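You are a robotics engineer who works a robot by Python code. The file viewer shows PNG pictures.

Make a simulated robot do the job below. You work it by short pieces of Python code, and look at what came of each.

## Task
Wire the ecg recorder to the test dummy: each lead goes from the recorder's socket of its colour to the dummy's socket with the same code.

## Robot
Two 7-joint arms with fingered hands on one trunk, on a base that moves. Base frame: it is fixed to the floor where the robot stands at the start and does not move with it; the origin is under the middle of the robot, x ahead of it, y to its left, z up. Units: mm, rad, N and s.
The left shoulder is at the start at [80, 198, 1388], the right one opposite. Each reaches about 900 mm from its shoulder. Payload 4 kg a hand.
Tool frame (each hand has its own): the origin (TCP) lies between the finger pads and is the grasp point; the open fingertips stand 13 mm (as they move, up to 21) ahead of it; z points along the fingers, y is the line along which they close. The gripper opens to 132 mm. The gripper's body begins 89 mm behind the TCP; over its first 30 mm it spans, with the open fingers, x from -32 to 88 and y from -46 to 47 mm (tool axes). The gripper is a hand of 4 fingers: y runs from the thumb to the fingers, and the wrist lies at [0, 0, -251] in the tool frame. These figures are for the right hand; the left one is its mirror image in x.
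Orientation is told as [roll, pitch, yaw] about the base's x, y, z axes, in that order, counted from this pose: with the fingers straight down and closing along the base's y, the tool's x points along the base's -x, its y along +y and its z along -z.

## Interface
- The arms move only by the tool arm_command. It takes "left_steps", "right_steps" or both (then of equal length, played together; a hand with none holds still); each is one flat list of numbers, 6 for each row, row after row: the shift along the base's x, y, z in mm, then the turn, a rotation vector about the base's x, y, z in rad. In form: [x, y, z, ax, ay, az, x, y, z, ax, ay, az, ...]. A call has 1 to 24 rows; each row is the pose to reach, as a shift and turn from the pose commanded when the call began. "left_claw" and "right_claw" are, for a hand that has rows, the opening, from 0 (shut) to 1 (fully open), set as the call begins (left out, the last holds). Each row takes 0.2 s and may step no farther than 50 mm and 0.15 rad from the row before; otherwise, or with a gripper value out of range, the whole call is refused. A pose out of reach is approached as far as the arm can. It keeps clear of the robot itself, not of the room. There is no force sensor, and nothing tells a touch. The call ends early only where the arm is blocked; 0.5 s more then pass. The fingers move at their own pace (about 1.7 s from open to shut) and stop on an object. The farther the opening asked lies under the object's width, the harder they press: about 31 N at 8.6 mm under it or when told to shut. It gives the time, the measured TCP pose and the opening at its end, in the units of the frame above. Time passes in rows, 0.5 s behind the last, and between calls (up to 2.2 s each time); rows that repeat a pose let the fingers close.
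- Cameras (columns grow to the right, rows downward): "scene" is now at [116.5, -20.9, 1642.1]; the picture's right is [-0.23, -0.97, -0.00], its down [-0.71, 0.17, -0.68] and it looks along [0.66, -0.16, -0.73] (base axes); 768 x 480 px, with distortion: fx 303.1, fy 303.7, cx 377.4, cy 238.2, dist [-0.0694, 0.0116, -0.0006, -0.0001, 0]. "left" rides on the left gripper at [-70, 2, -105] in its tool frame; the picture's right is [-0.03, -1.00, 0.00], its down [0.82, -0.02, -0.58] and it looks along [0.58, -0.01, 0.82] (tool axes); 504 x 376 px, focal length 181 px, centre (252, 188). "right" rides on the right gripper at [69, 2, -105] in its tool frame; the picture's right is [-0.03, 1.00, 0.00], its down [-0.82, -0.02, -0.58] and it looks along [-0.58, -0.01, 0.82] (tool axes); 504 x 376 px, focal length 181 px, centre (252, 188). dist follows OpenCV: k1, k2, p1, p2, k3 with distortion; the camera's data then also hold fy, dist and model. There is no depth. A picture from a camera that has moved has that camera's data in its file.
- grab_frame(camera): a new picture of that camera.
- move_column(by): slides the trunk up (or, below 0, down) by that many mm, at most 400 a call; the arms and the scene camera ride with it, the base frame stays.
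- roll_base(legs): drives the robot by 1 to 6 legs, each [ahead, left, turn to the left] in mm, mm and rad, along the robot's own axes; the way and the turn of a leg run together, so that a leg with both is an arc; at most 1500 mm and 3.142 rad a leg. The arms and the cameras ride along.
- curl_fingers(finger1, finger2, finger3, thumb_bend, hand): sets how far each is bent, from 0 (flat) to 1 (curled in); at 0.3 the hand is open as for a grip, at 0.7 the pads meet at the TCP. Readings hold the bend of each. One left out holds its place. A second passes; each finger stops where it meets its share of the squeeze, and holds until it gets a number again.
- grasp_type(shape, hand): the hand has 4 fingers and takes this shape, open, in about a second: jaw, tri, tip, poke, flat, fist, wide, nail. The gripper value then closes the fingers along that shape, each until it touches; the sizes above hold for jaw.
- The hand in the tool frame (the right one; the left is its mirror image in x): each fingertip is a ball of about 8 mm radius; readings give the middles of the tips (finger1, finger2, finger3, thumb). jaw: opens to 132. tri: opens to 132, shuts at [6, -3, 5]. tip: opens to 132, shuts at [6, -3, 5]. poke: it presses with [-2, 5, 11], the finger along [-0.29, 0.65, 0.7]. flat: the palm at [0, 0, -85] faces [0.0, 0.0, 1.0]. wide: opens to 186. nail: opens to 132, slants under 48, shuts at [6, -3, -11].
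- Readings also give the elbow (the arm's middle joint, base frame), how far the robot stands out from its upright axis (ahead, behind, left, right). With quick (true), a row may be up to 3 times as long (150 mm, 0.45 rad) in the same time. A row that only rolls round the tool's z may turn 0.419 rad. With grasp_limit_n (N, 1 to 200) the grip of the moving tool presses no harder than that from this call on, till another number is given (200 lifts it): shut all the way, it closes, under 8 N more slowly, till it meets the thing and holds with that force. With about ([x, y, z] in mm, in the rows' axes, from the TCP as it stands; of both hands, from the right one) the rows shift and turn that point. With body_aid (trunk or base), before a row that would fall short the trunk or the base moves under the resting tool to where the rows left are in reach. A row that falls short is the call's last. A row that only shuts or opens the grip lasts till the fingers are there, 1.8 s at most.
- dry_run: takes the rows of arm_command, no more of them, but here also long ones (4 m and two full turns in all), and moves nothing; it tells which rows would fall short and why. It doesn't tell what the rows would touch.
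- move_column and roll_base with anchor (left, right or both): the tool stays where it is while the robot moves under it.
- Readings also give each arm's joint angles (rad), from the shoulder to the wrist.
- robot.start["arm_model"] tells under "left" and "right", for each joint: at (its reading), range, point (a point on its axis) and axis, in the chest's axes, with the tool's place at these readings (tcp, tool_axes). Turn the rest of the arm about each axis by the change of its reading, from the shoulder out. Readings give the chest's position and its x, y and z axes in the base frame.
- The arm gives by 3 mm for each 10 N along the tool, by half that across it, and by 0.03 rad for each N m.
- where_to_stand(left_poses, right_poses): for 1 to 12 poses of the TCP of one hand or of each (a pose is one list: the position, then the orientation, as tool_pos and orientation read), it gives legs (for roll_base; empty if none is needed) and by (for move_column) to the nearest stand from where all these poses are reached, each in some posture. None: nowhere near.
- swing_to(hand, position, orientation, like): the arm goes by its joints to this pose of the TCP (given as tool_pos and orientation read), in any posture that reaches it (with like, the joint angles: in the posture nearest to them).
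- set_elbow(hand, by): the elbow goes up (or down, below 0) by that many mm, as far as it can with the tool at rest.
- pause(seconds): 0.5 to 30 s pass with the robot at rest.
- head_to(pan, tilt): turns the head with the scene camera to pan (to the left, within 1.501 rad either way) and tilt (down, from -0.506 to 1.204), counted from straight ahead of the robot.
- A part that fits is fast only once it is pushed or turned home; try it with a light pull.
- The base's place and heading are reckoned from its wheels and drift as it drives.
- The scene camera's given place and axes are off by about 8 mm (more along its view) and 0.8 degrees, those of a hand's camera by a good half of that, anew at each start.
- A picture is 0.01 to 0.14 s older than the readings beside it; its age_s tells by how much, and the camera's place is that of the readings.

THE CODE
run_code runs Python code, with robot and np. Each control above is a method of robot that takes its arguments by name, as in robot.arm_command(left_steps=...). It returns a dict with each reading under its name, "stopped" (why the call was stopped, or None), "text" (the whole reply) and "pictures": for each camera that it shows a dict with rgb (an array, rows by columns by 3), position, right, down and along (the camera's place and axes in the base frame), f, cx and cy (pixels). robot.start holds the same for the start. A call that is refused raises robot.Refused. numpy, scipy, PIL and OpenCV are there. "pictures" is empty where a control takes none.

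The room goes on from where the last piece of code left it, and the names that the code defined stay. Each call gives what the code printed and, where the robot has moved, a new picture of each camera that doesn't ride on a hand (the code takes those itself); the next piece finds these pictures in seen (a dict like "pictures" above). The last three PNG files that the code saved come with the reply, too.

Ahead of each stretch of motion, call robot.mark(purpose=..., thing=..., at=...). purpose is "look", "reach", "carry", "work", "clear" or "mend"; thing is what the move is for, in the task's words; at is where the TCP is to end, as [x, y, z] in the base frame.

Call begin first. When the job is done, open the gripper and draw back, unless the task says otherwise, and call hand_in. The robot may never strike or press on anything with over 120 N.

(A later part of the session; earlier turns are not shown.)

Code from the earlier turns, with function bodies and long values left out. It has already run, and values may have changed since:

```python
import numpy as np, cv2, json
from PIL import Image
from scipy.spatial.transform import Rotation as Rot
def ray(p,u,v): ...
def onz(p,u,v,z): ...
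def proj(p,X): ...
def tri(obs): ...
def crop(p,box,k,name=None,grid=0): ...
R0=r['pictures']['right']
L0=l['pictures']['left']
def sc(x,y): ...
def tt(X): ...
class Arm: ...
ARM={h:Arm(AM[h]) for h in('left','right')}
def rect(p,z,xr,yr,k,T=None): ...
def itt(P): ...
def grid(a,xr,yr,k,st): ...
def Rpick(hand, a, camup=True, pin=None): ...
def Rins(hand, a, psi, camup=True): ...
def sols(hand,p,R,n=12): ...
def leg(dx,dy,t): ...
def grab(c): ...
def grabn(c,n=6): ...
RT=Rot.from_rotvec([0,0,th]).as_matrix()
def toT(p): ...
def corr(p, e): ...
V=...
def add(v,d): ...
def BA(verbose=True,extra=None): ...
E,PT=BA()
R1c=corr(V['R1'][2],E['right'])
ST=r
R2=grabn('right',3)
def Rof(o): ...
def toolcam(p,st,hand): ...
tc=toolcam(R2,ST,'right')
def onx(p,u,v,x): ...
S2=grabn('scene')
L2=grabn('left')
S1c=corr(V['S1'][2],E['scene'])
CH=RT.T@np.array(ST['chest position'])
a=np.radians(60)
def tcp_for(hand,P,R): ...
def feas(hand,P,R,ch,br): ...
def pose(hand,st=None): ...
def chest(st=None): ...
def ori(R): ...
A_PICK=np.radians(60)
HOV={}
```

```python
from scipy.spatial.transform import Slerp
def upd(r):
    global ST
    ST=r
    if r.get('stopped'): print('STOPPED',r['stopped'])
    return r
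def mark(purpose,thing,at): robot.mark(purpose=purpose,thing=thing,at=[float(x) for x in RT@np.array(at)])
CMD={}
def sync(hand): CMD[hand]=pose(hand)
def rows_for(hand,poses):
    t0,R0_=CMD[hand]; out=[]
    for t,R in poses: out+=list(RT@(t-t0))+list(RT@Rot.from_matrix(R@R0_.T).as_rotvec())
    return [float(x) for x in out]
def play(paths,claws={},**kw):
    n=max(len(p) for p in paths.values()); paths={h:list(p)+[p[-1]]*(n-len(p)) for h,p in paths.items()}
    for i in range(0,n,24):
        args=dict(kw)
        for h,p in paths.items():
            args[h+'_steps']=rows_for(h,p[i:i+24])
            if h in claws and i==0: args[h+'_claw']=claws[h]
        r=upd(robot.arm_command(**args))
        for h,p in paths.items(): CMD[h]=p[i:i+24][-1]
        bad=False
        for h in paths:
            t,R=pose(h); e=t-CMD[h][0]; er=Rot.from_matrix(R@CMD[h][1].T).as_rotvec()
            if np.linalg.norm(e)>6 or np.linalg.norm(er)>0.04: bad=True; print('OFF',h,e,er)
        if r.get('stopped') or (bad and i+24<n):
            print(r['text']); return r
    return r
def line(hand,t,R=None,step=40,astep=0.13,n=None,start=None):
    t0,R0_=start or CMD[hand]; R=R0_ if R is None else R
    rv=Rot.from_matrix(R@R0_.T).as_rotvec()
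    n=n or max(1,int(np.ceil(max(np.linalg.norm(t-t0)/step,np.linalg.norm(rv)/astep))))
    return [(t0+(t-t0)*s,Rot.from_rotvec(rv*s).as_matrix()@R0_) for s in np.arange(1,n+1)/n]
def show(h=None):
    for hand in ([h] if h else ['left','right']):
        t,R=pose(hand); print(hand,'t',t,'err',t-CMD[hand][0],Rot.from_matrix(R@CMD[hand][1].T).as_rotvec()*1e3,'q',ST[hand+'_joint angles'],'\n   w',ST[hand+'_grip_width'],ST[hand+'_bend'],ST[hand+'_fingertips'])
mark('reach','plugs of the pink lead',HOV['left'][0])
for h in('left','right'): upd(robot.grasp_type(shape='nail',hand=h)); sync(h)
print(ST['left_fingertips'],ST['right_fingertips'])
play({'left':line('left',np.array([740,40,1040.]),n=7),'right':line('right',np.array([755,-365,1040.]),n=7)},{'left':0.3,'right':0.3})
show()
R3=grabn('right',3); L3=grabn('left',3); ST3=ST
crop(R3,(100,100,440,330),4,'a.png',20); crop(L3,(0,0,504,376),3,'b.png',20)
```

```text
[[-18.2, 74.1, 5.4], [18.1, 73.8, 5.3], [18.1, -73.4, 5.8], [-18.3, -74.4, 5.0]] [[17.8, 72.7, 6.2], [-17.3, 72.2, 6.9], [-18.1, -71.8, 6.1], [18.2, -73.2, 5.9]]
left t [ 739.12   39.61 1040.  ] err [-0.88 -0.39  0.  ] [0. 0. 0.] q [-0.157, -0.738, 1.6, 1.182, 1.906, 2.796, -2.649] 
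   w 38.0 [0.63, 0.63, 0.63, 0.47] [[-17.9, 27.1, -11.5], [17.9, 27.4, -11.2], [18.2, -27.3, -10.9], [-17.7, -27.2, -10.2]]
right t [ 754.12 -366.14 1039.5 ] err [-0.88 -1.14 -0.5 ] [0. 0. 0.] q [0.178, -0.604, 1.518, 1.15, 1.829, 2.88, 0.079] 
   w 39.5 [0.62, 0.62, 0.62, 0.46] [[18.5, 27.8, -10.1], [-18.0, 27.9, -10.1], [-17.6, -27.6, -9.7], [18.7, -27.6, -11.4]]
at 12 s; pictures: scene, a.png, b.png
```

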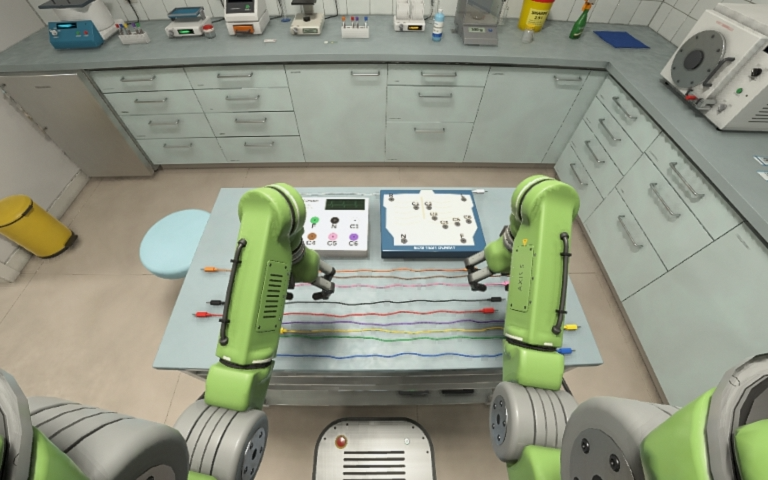

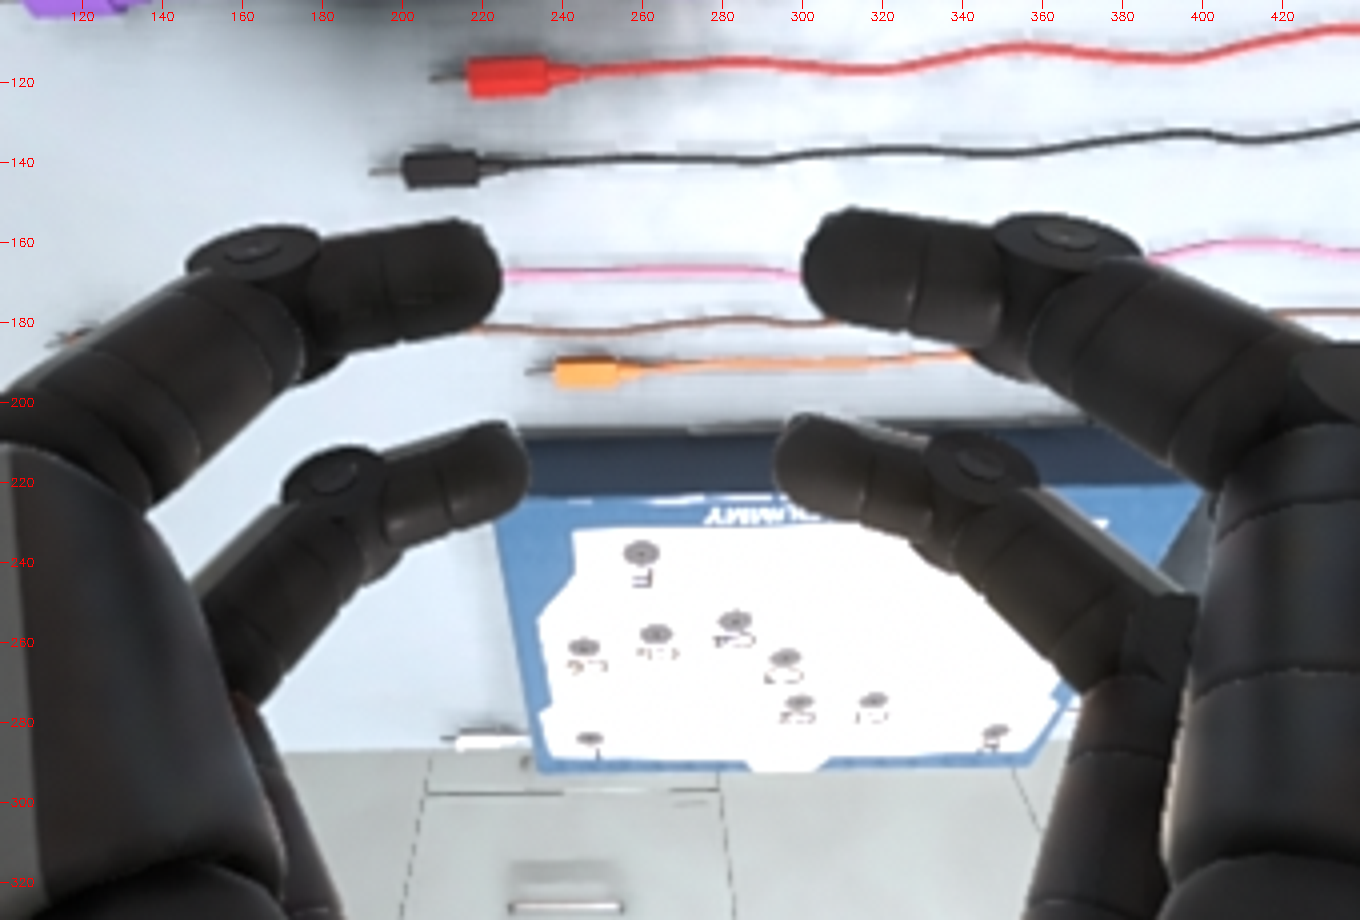

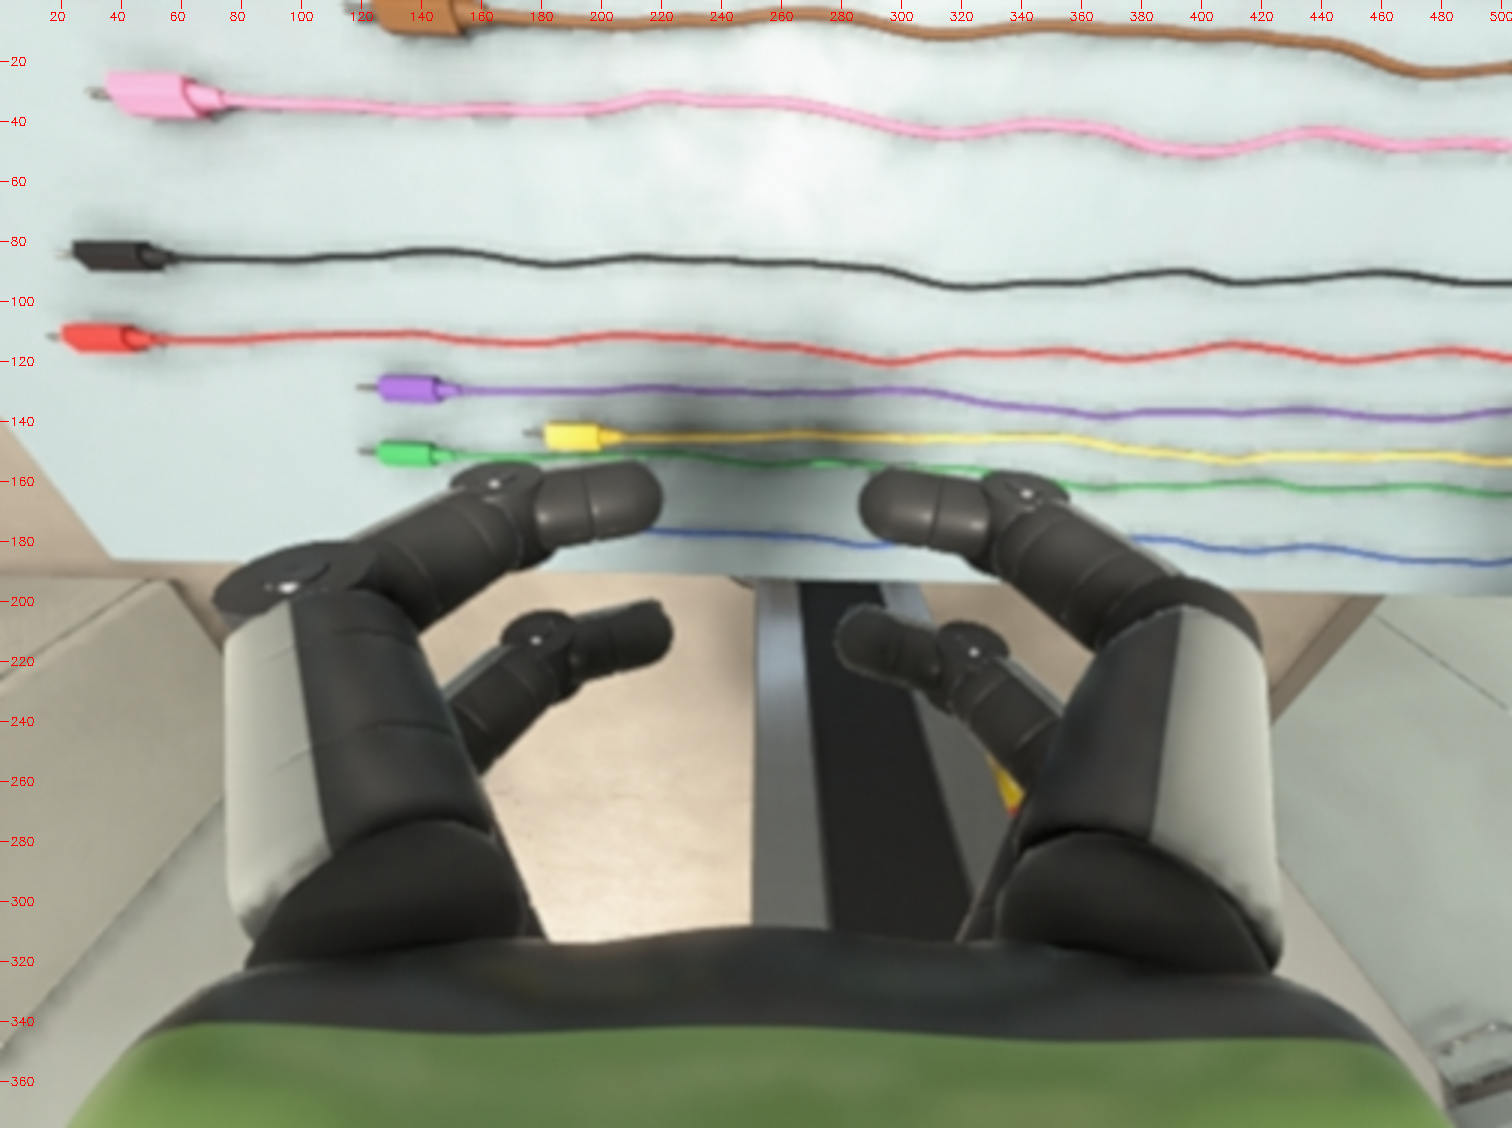

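```python
for hand in('left','right'):
    R=Rpick(hand,A_PICK); P=PT['p_pink'+hand[0].upper()].copy(); P[2]=1050
    P[1]+= -7 if hand=='left' else 7
    t=tcp_for(hand,P,R); c,Rc=chest()
    q0=np.array(ST[hand+'_joint angles'])
    q,ep,er=ARM[hand].ik(Rc.T@(t-c),Rc.T@R,[0,-0.2,0.9,1.1,-0.4,-2.1,-2.4])
    zmin=min((Rc@ARM[hand].fk(q0+(q-q0)*s_)[0]+c)[2] for s_ in np.linspace(0,1,30)); print(hand,t,q,ep,er,zmin)
    assert zmin>985
    mark('reach',hand+' plug of the pink lead',t)
    r=upd(robot.swing_to(hand=hand,position=[float(x) for x in RT@t],orientation=[float(x) for x in ori(R)],like=[float(x) for x in q]))
    CMD[hand]=(t,R); show(hand)
r=upd(robot.curl_fingers(finger2=0.63,finger3=0.63,hand='right')); show('right')
R4=grabn('right',3); L4=grabn('left',3); ST4=ST
crop(R4,(0,0,504,376),3,'a.png',20); crop(L4,(0,0,504,376),3,'b.png',20)
```

```text
left [ 828.35  258.41 1067.59] [-0.12 -0.18  0.97  1.09 -0.25 -2.31 -2.51] 0.1155413547843012 0.000271622956111869 1010.3624512279713
left t [ 828.68  257.79 1068.7 ] err [ 0.33 -0.62  1.11] [ 0.81  2.   -2.33] q [-0.12, -0.374, 1.511, 0.562, -0.304, -2.169, -2.433] 
   w 38.3 [0.62, 0.62, 0.62, 0.47] [[-17.9, 27.1, -11.5], [17.9, 27.4, -11.2], [17.5, -27.6, -10.8], [-17.7, -27.2, -10.2]]
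right [ 828.24 -480.77 1067.59] [-0.1  -0.18  0.98  1.1  -0.26 -2.28 -2.56] 0.09940150525756458 0.0002246048221160827 1014.8230463017055
STOPPED stopped (right hand): the arm was blocked (arm near the robot's body); the commanded pose is now the measured one
right t [ 948.46 -289.68 1056.3 ] err [120.22 191.09 -11.29] [ 1950.77 -1685.85  -629.28] q [0.073, -0.977, 1.66, 0.726, -1.609, 0.251, -0.093] 
   w 39.7 [0.62, 0.62, 0.62, 0.46] [[18.5, 27.8, -10.1], [-18.0, 27.9, -10.1], [-17.6, -27.6, -9.7], [18.7, -27.6, -11.4]]
right t [ 950.44 -289.84 1056.6 ] err [122.21 190.93 -10.99] [ 1952.18 -1684.19  -626.73] q [0.072, -0.974, 1.656, 0.726, -1.607, 0.25, -0.094] 
   w 40.7 [0.62, 0.68, 0.68, 0.43] [[18.5, 27.8, -10.1], [-17.6, 14.8, 1.6], [-18.8, -13.9, 0.8], [18.7, -27.6, -11.4]]
at 24 s; pictures: scene, a.png, b.png
```

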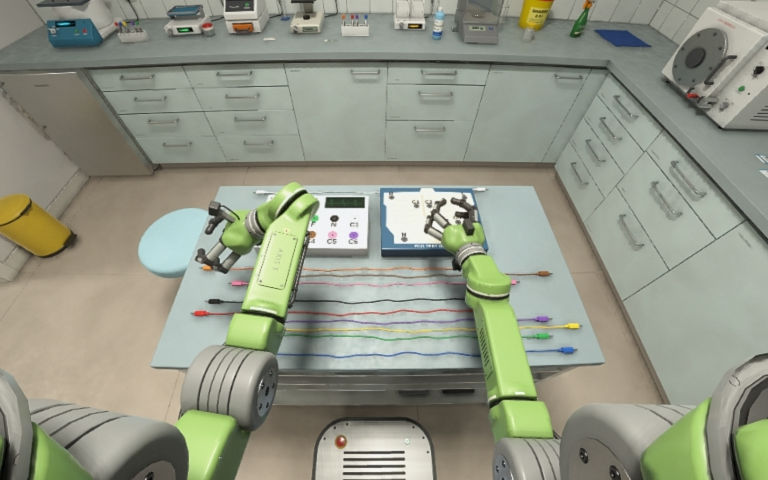

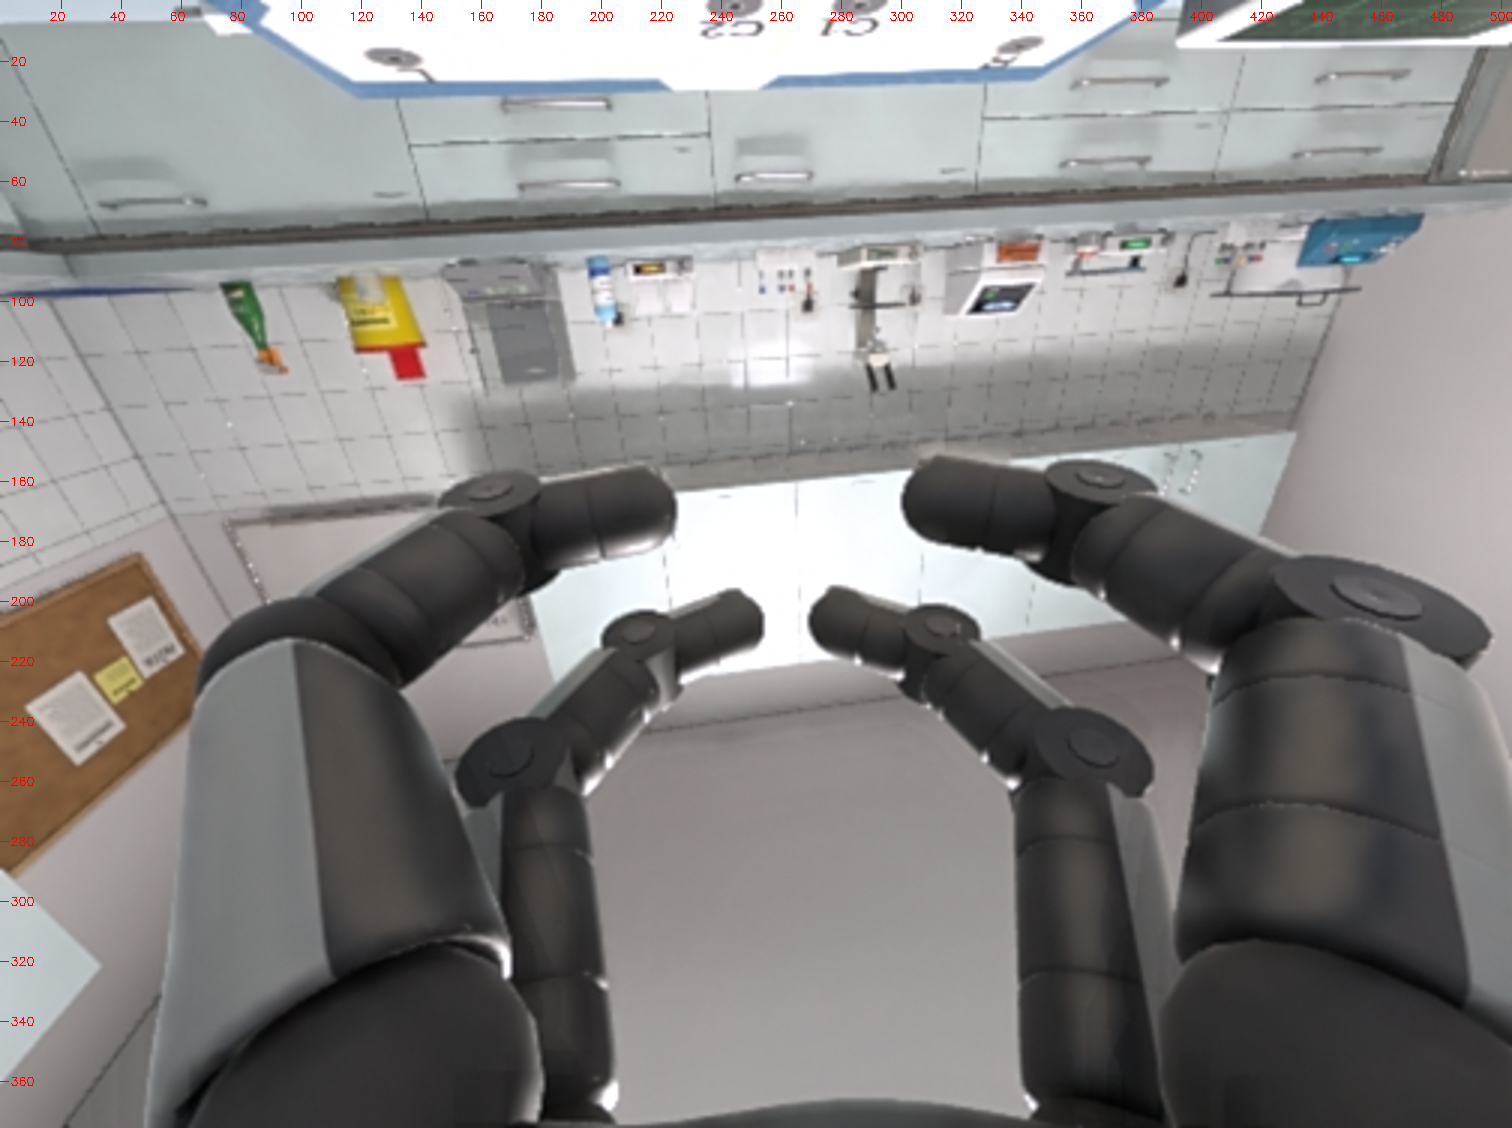

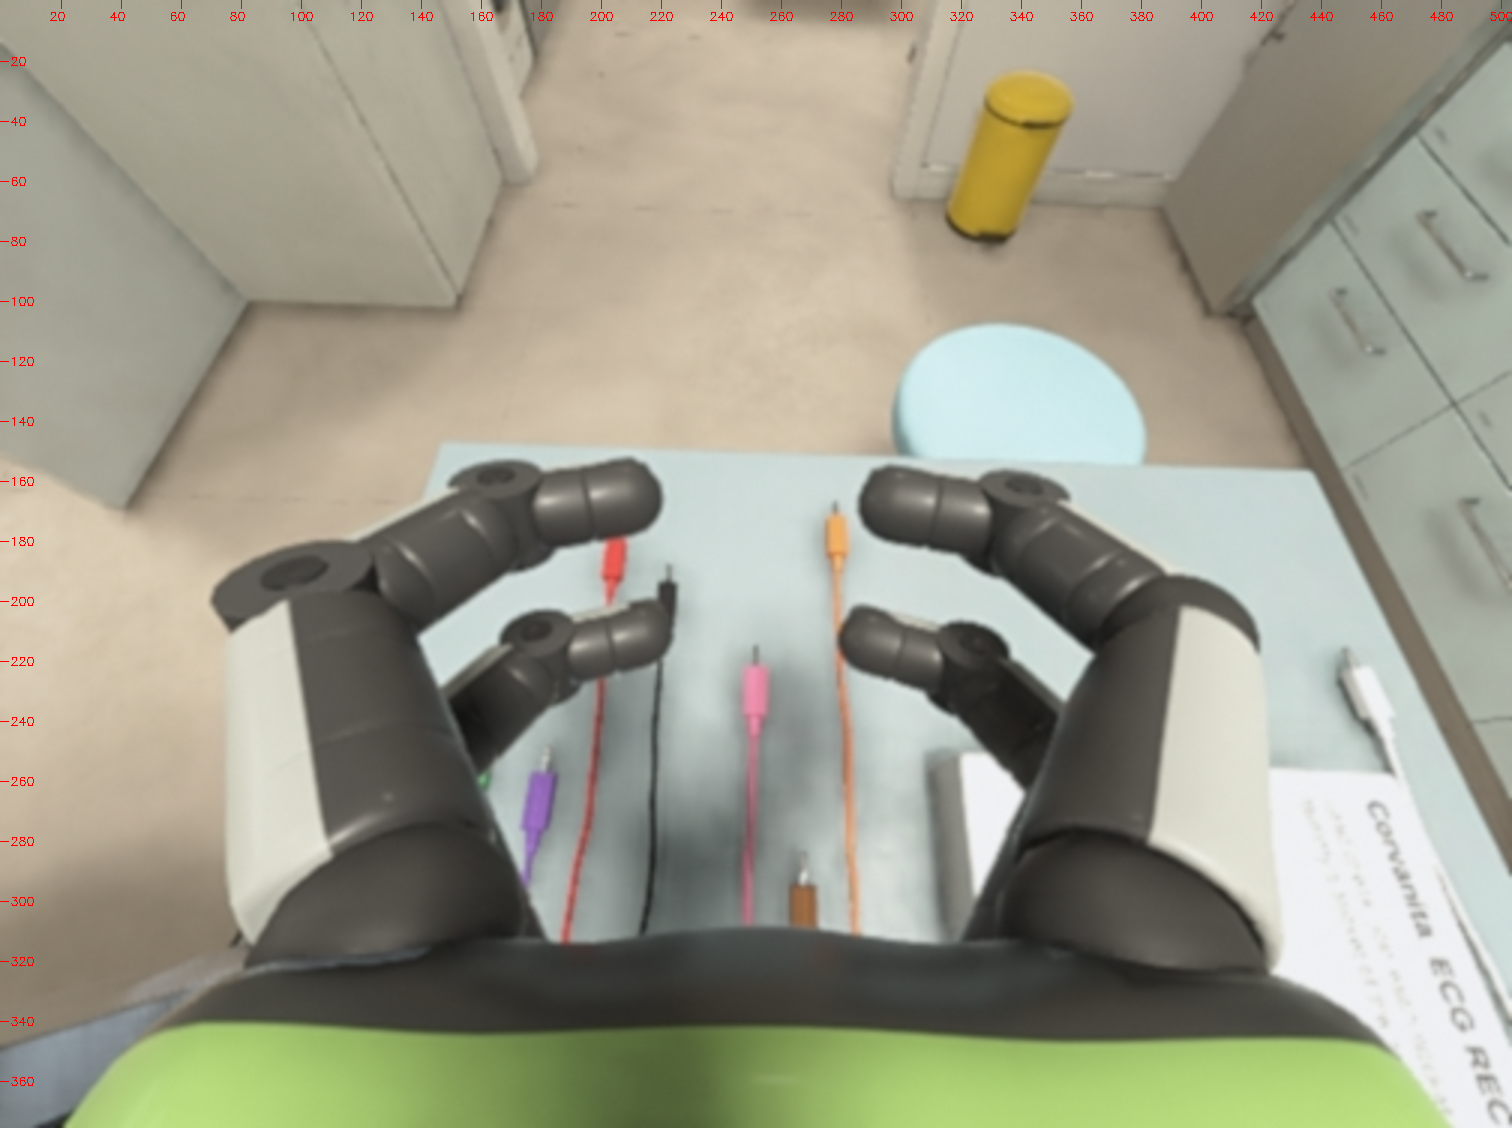

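```python
print(ST['text'])
hand='right'; c,Rc=chest(); t,R=CMD[hand]
q0=np.array(ST[hand+'_joint angles'])
q,ep,er=ARM[hand].ik(Rc.T@(t-c),Rc.T@R,[0,-0.2,0.9,1.1,-0.4,-2.1,-2.4]); print(q)
for s_ in np.linspace(0,1,11):
    tt_,RR,Ps,_=ARM[hand].fk(q0+(q-q0)*s_,True); print('  ',Rc@tt_+c,(Rc@RR)[:,2],Rc@Ps[5]+c,Ps[2])
```

```text
time_s: 23.9
left_tool_pos: [864.2, 69.6, 1068.0]
left_orientation: [0.002, -1.048, 1.346]
left_grip_width: 38.3
left_shape: nail
left_bend: [0.62, 0.62, 0.62, 0.47]
left_fingertips: [[-17.9, 27.1, -11.5], [17.9, 27.4, -11.2], [17.5, -27.6, -10.8], [-17.7, -27.2, -10.2]]
left_joint angles: [-0.12, -0.372, 1.515, 0.562, -0.3, -2.175, -2.435]
left_elbow: [526.3, -38.7, 1189.6]
right_tool_pos: [863.3, -492.0, 1056.6]
right_orientation: [0.189, -1.413, -0.272]
right_grip_width: 40.7
right_shape: fingers
right_bend: [0.62, 0.68, 0.68, 0.43]
right_fingertips: [[18.5, 27.8, -10.1], [-17.6, 14.8, 1.6], [-18.8, -13.9, 0.8], [18.7, -27.6, -11.4]]
right_joint angles: [0.072, -0.974, 1.656, 0.726, -1.607, 0.25, -0.094]
right_elbow: [333.2, -382.7, 1180.8]
trunk travel left (down, up): [-795.0, 45.0]
robot x, y, heading: [302.3, -175.7, -0.227]
stands out: [634.0, 275.0, 379.0, 275.0]
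chest position: [307.4, -174.8, 1383.3]
chest axes: [[0.974, -0.2265, -0.0016], [0.2265, 0.974, 0.0], [0.0015, -0.0004, 1.0]]
head pan, tilt: [0.0, 0.949]
[-0.1  -0.19  0.99  1.11 -0.27 -2.28 -2.57]
   [ 950.63 -288.4  1057.91] [ 0.98  0.14 -0.15] [ 704.62 -323.11 1096.31] [ -60.1  -187.03  -94.27]
   [ 967.2  -335.07 1073.65] [ 0.99 -0.06 -0.11] [ 717.92 -319.03 1102.06] [ -52.39 -189.81 -104.9 ]
   [ 972.73 -379.81 1083.97] [ 0.96 -0.26 -0.1 ] [ 731.21 -314.51 1108.64] [ -43.81 -192.35 -114.87]
   [ 968.62 -419.77 1087.99] [ 0.89 -0.44 -0.11] [ 744.43 -309.55 1116.09] [ -34.44 -194.62 -124.14]
   [ 956.73 -452.58 1086.08] [ 0.79 -0.59 -0.15] [ 757.49 -304.15 1124.42] [ -24.32 -196.57 -132.63]
   [ 939.08 -476.67 1079.75] [ 0.67 -0.71 -0.21] [ 770.31 -298.31 1133.65] [ -13.54 -198.17 -140.3 ]
   [ 917.66 -491.45 1071.3 ] [ 0.54 -0.79 -0.29] [ 782.82 -292.04 1143.79] [  -2.16 -199.4  -147.09]
   [ 894.29 -497.45 1063.46] [ 0.39 -0.84 -0.36] [ 794.94 -285.37 1154.85] [   9.72 -200.22 -152.98]
   [ 870.59 -496.14 1058.87] [ 0.25 -0.87 -0.43] [ 806.58 -278.3  1166.81] [  22.03 -200.61 -157.91]
   [ 848.08 -489.73 1059.78] [ 0.12 -0.87 -0.48] [ 817.67 -270.88 1179.68] [  34.69 -200.56 -161.86]
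   [ 828.2  -480.78 1067.66] [ 0.   -0.87 -0.5 ] [ 828.11 -263.11 1193.43] [  47.59 -200.06 -164.81]
at 24 s; pictures: none, as the robot has not moved
```

```python
mark('mend','right plug of the pink lead',t)
r=upd(robot.swing_to(hand=hand,position=[float(x) for x in RT@t],orientation=[float(x) for x in ori(R)],like=[float(x) for x in q]))
mark('reach','left plug of the pink lead',CMD['left'][0])
r=upd(robot.curl_fingers(finger2=0.60,finger3=0.60,hand='left')); show()
R5=grabn('right',3); L5=grabn('left',3); ST5=ST; S5=grabn('scene')
crop(R5,(100,100,500,340),4,'a.png',20); crop(L5,(100,100,500,340),4,'b.png',20)
```

```text
left t [ 827.67  258.17 1068.  ] err [-0.68 -0.24  0.41] [ 0.8   1.   -1.06] q [-0.12, -0.375, 1.517, 0.564, -0.3, -2.175, -2.435] 
   w 39.8 [0.62, 0.66, 0.66, 0.45] [[-17.9, 27.1, -11.5], [17.6, 18.2, 1.1], [18.3, -17.5, 0.6], [-17.7, -27.2, -10.2]]
right t [ 828.   -479.05 1066.7 ] err [-0.24  1.72 -0.89] [-4.8  -1.49 -0.19] q [-0.103, -0.387, 1.684, 0.318, -0.356, -2.063, -2.431] 
   w 40.7 [0.62, 0.63, 0.63, 0.41] [[18.5, 27.8, -10.1], [-17.7, 19.2, 4.9], [-18.0, -19.5, 5.0], [18.7, -27.6, -11.4]]
at 28 s; pictures: scene, a.png, b.png
```

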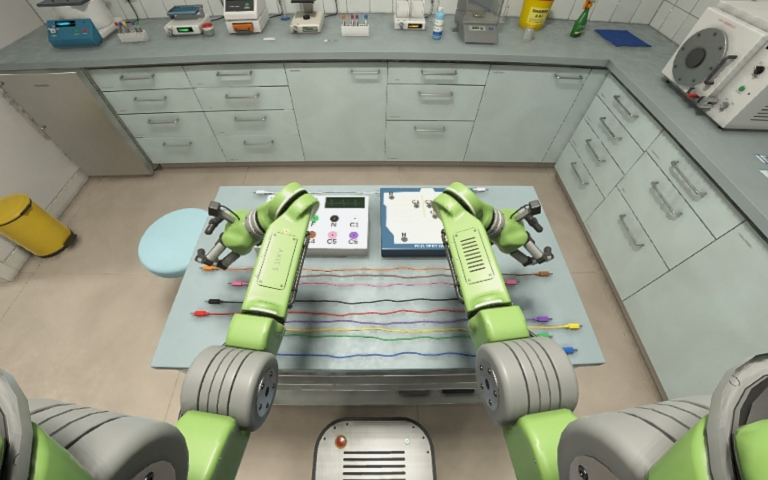

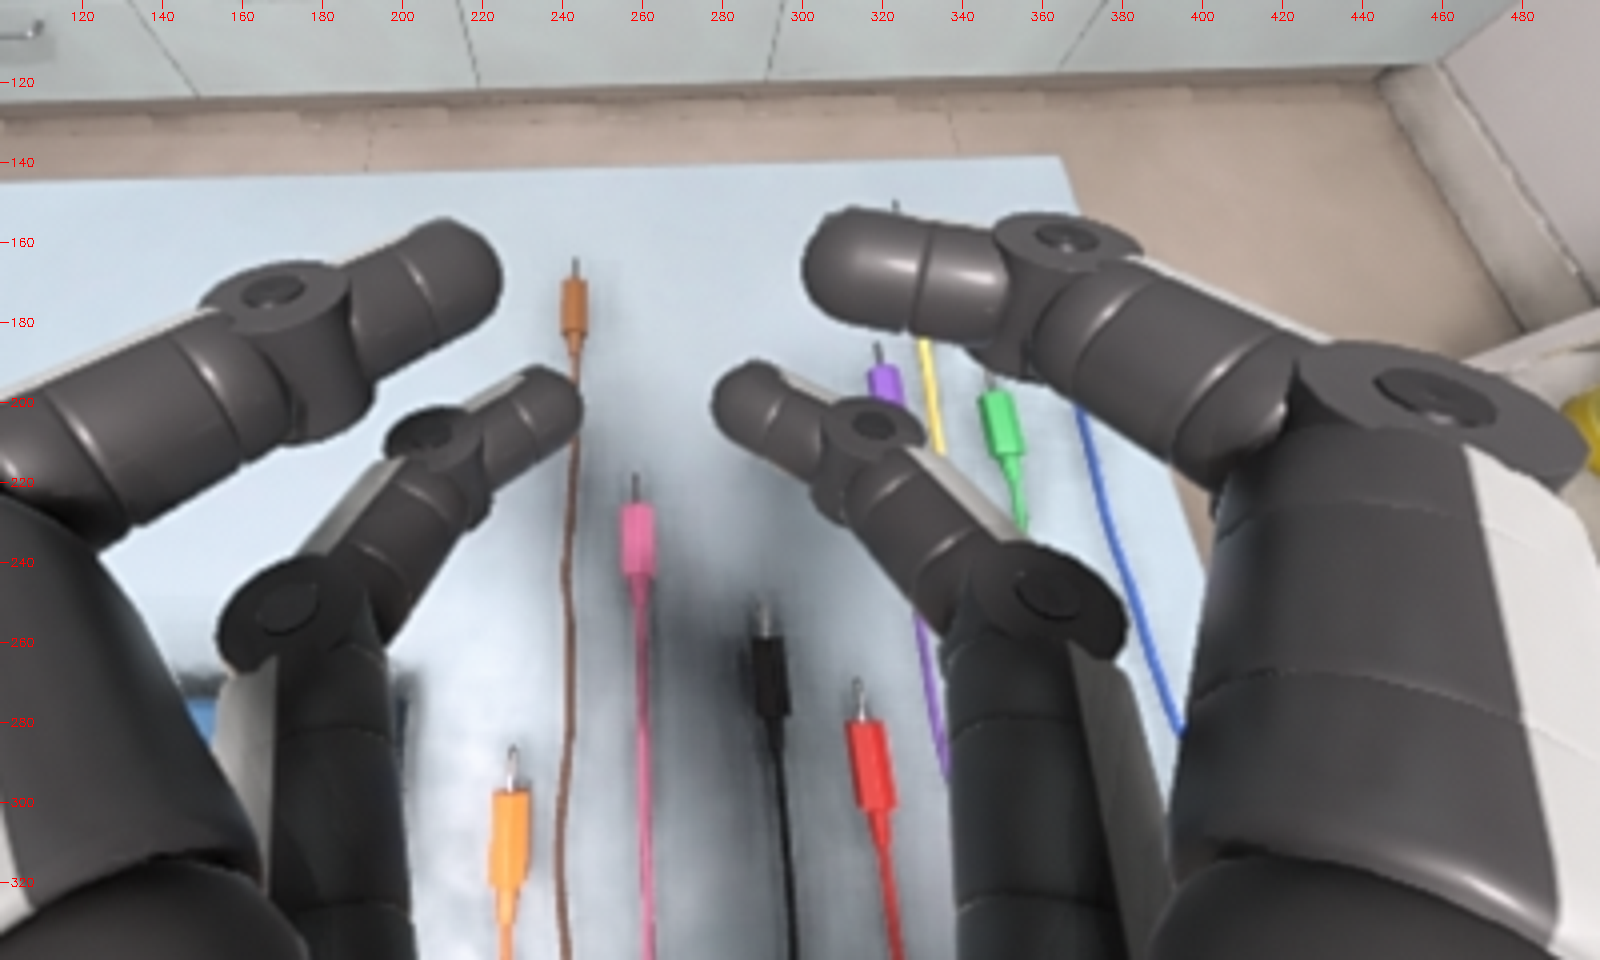

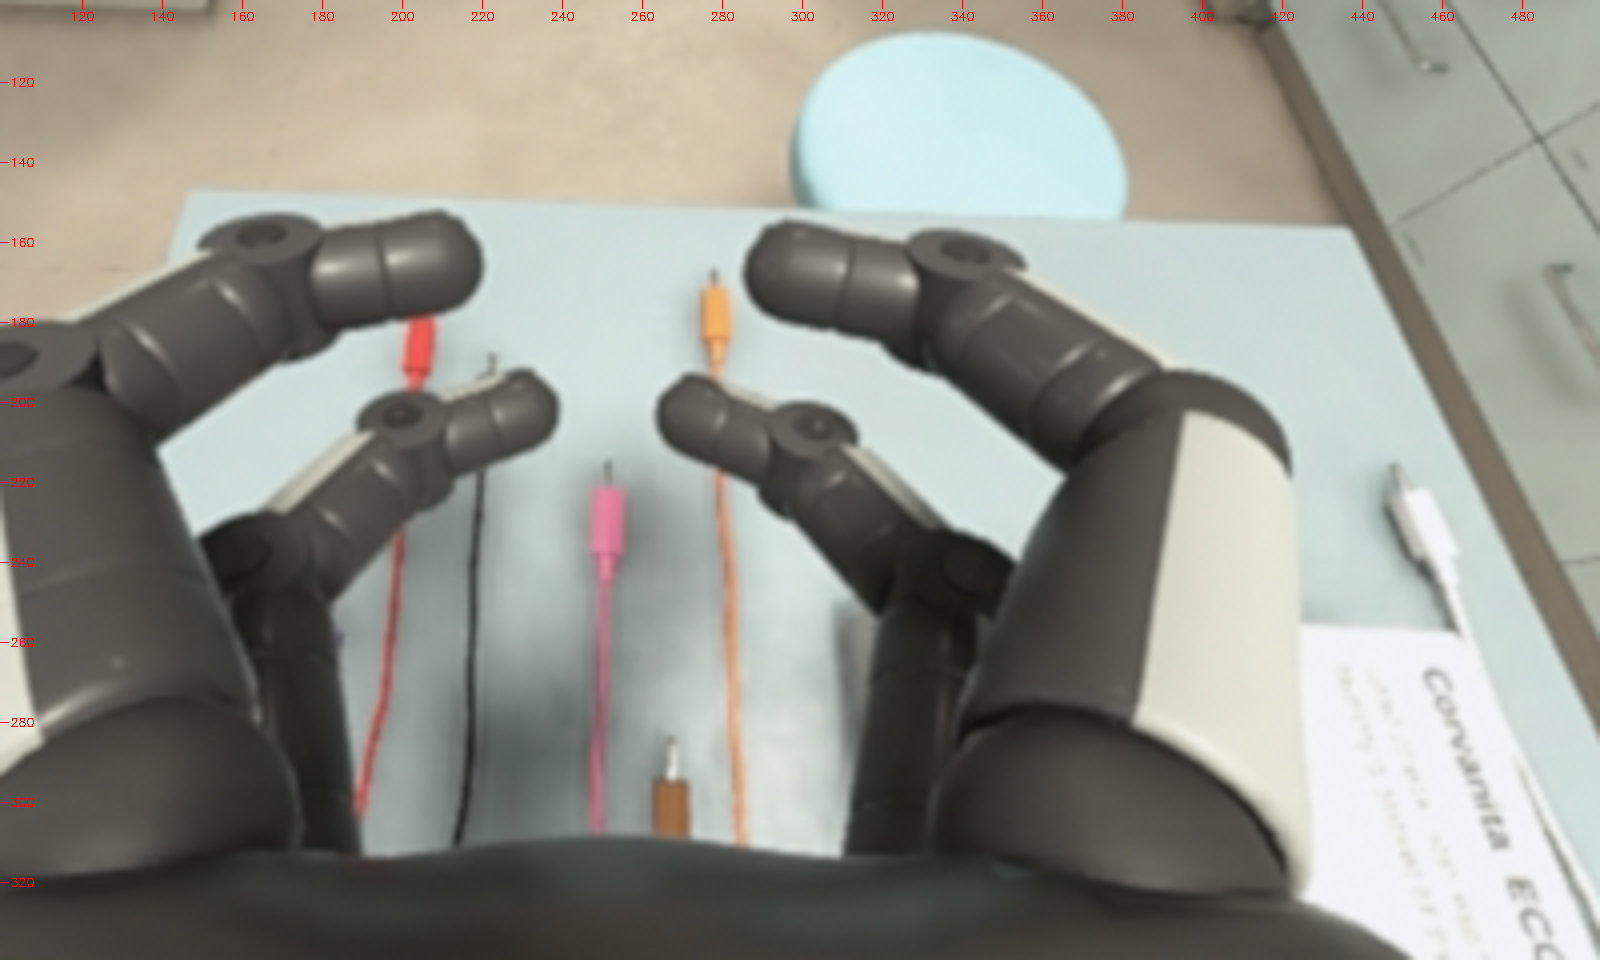

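```python
np.set_printoptions(precision=4)
for nm,p,st,h in[('R3',R3,ST3,'right'),('R4',R4,ST4,'right'),('R5',R5,ST5,'right'),('R0',R0,robot.start,'right'),('L0',L0,robot.start,'left'),('L3',L3,ST3,'left'),('L4',L4,ST4,'left'),('L5',L5,ST5,'left')]:
    tc=toolcam(p,st,h); print(nm,tc['position'].round(1),tc['right'],tc['down'],tc['along'])
for i in range(3): print(grab('left')['position'],grab('right')['position'])
np.set_printoptions(precision=2)
a1,a2=grab('right')['rgb'].astype(float),grab('right')['rgb'].astype(float); print(np.std(a1-a2))
R5=grabn('right',8);L5=grabn('left',8)
crop(R5,(215,155,335,340),8,'a.png',10); crop(L5,(190,155,310,315),8,'b.png',10)
crop(S5,(300,180,400,260),10,'c.png',10)
```

```text
R3 [  69.6    2.3 -104.8] [-0.0246  0.9997  0.001 ] [-0.8151 -0.0195 -0.579 ] [-0.5788 -0.015   0.8154]
R4 [  69.4    1.6 -105.4] [-0.027   0.9997  0.0008] [-0.8156 -0.0215 -0.5783] [-0.5781 -0.0163  0.8159]
R5 [  71.5    0.2 -104. ] [-0.0241  0.9997 -0.0012] [-0.815  -0.0203 -0.5791] [-0.579  -0.013   0.8152]
R0 [  69.2    1.  -103.2] [-0.0262  0.9997 -0.0011] [-0.8164 -0.022  -0.5771] [-0.5769 -0.0142  0.8167]
L0 [ -69.3    0.6 -104.5] [-0.0244 -0.9997  0.0001] [ 0.8161 -0.0199 -0.5777] [ 0.5775 -0.014   0.8164]
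L3 [ -70.2    1.8 -103.5] [-0.0258 -0.9996  0.0029] [ 0.8169 -0.0227 -0.5764] [ 0.5763 -0.0124  0.8171]
L4 [ -68.5   -0.1 -104.9] [-0.0269 -0.9997  0.0014] [ 0.8171 -0.0227 -0.5761] [ 0.576  -0.0144  0.8174]
L5 [ -68.6   -0.1 -104.9] [-0.027  -0.9997  0.0013] [ 0.8171 -0.0227 -0.5761] [ 0.576  -0.0144  0.8174]
[ 851.9   14.3 1179.8] [ 713.9 -596.  1180.4]
[ 851.9   14.3 1179.8] [ 713.9 -596.  1180.4]
[ 851.9   14.3 1179.8] [ 713.9 -596.  1180.4]
1.4875758580782419
at 28 s; pictures: a.png, b.png, c.png
```

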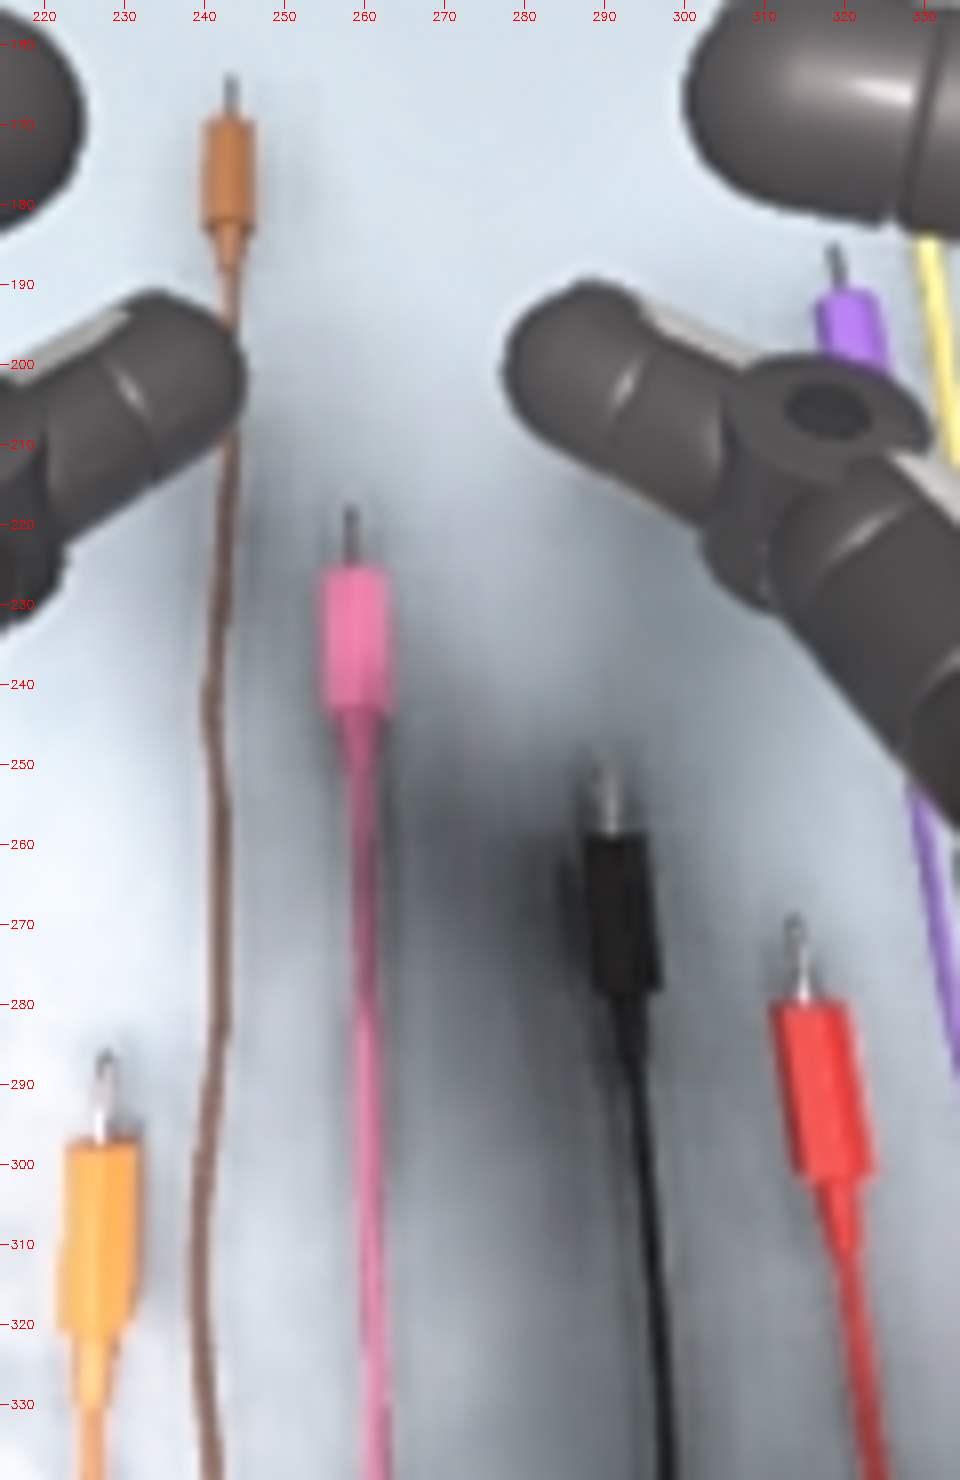

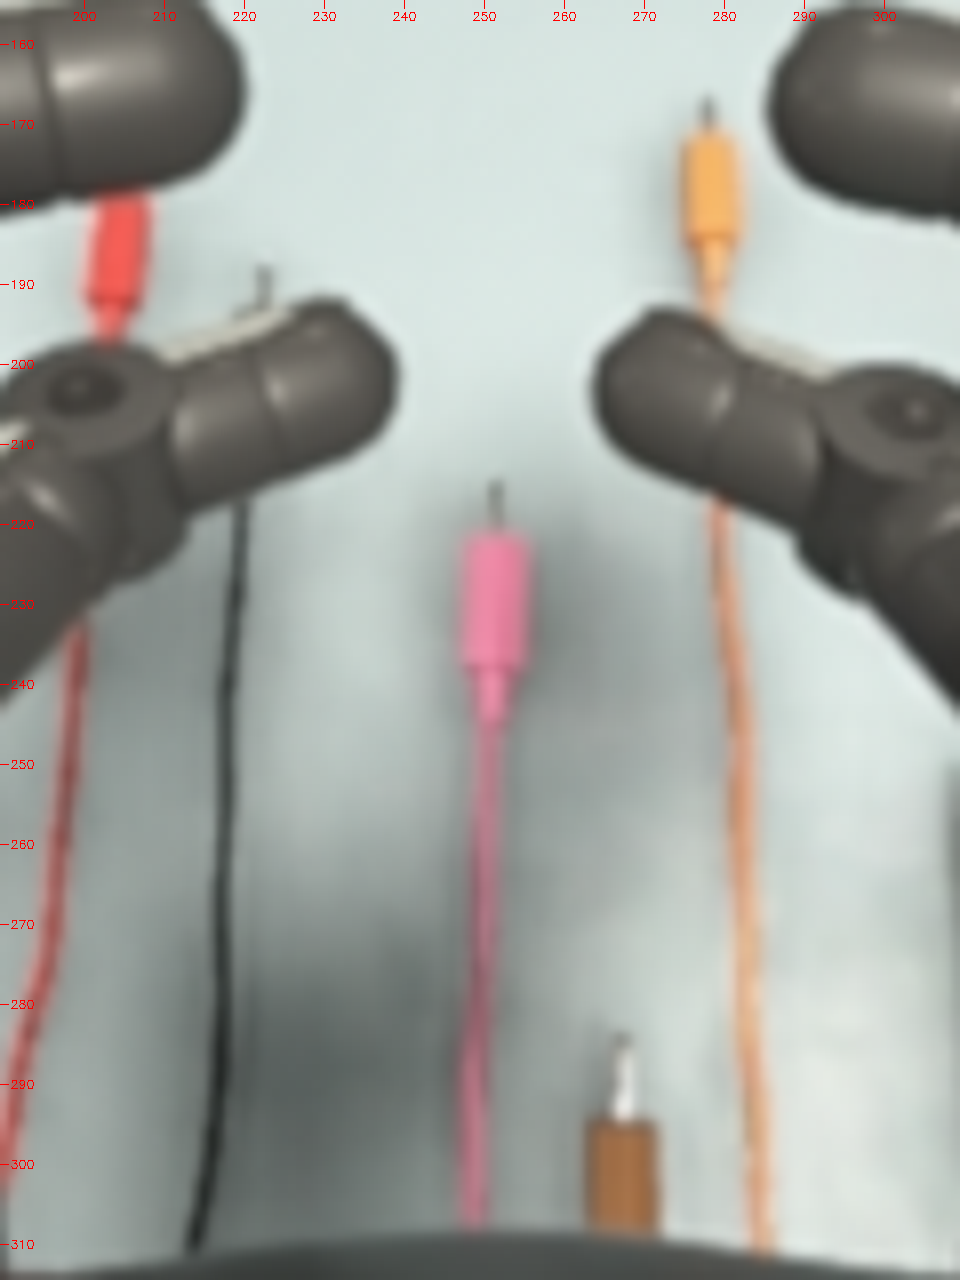

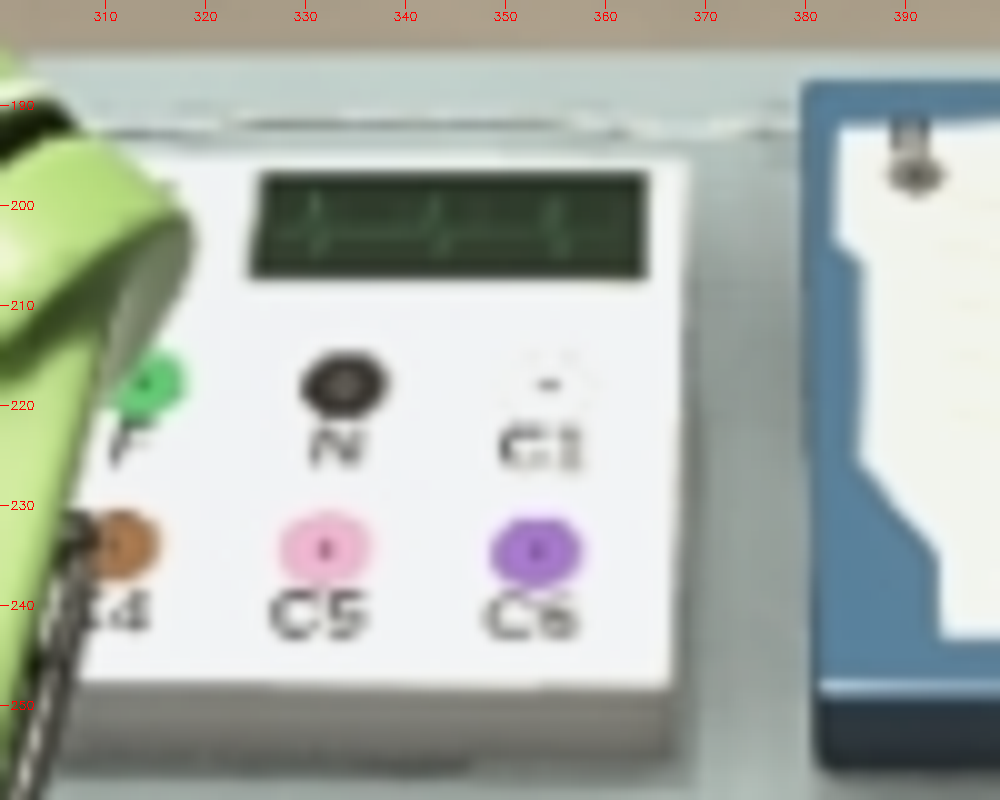

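```python
paths={}
for hand in('left','right'):
    R=Rpick(hand,A_PICK); P=PT['p_pink'+hand[0].upper()].copy(); P[2]=925
    P[1]+= -5 if hand=='left' else 5
    paths[hand]=line(hand,tcp_for(hand,P,R),R,step=25)
mark('reach','plugs of the pink lead',paths['left'][-1][0])
play(paths); show()
R6=grabn('right',8); L6=grabn('left',8); ST6=ST; S6=grabn('scene')
crop(R6,(200,130,330,270),9,'a.png',10); crop(L6,(190,130,320,270),9,'b.png',10)
Image.fromarray(np.hstack([crop(L6,(0,0,504,376),2),crop(R6,(0,0,504,376),2)])).save('c.png')
```

```text
left t [827.77 260.45 943.2 ] err [-0.58  0.04  0.61] [2.81 2.49 0.54] q [-0.119, -0.255, 1.23, 0.438, -0.398, -1.955, -2.306] 
   w 39.6 [0.62, 0.6, 0.6, 0.46] [[-17.9, 27.1, -11.5], [18.0, 23.5, 4.7], [18.3, -24.3, 4.4], [-17.7, -27.2, -10.2]]
right t [ 828.13 -482.81  942.6 ] err [-0.11 -0.04  0.01] [-4.8  -0.49 -1.93] q [-0.098, -0.244, 1.365, 0.211, -0.457, -1.855, -2.297] 
   w 40.7 [0.62, 0.63, 0.63, 0.41] [[18.5, 27.8, -10.1], [-17.7, 19.2, 4.9], [-18.0, -19.5, 5.0], [18.7, -27.6, -11.4]]
at 30 s; pictures: scene, a.png, b.png
```

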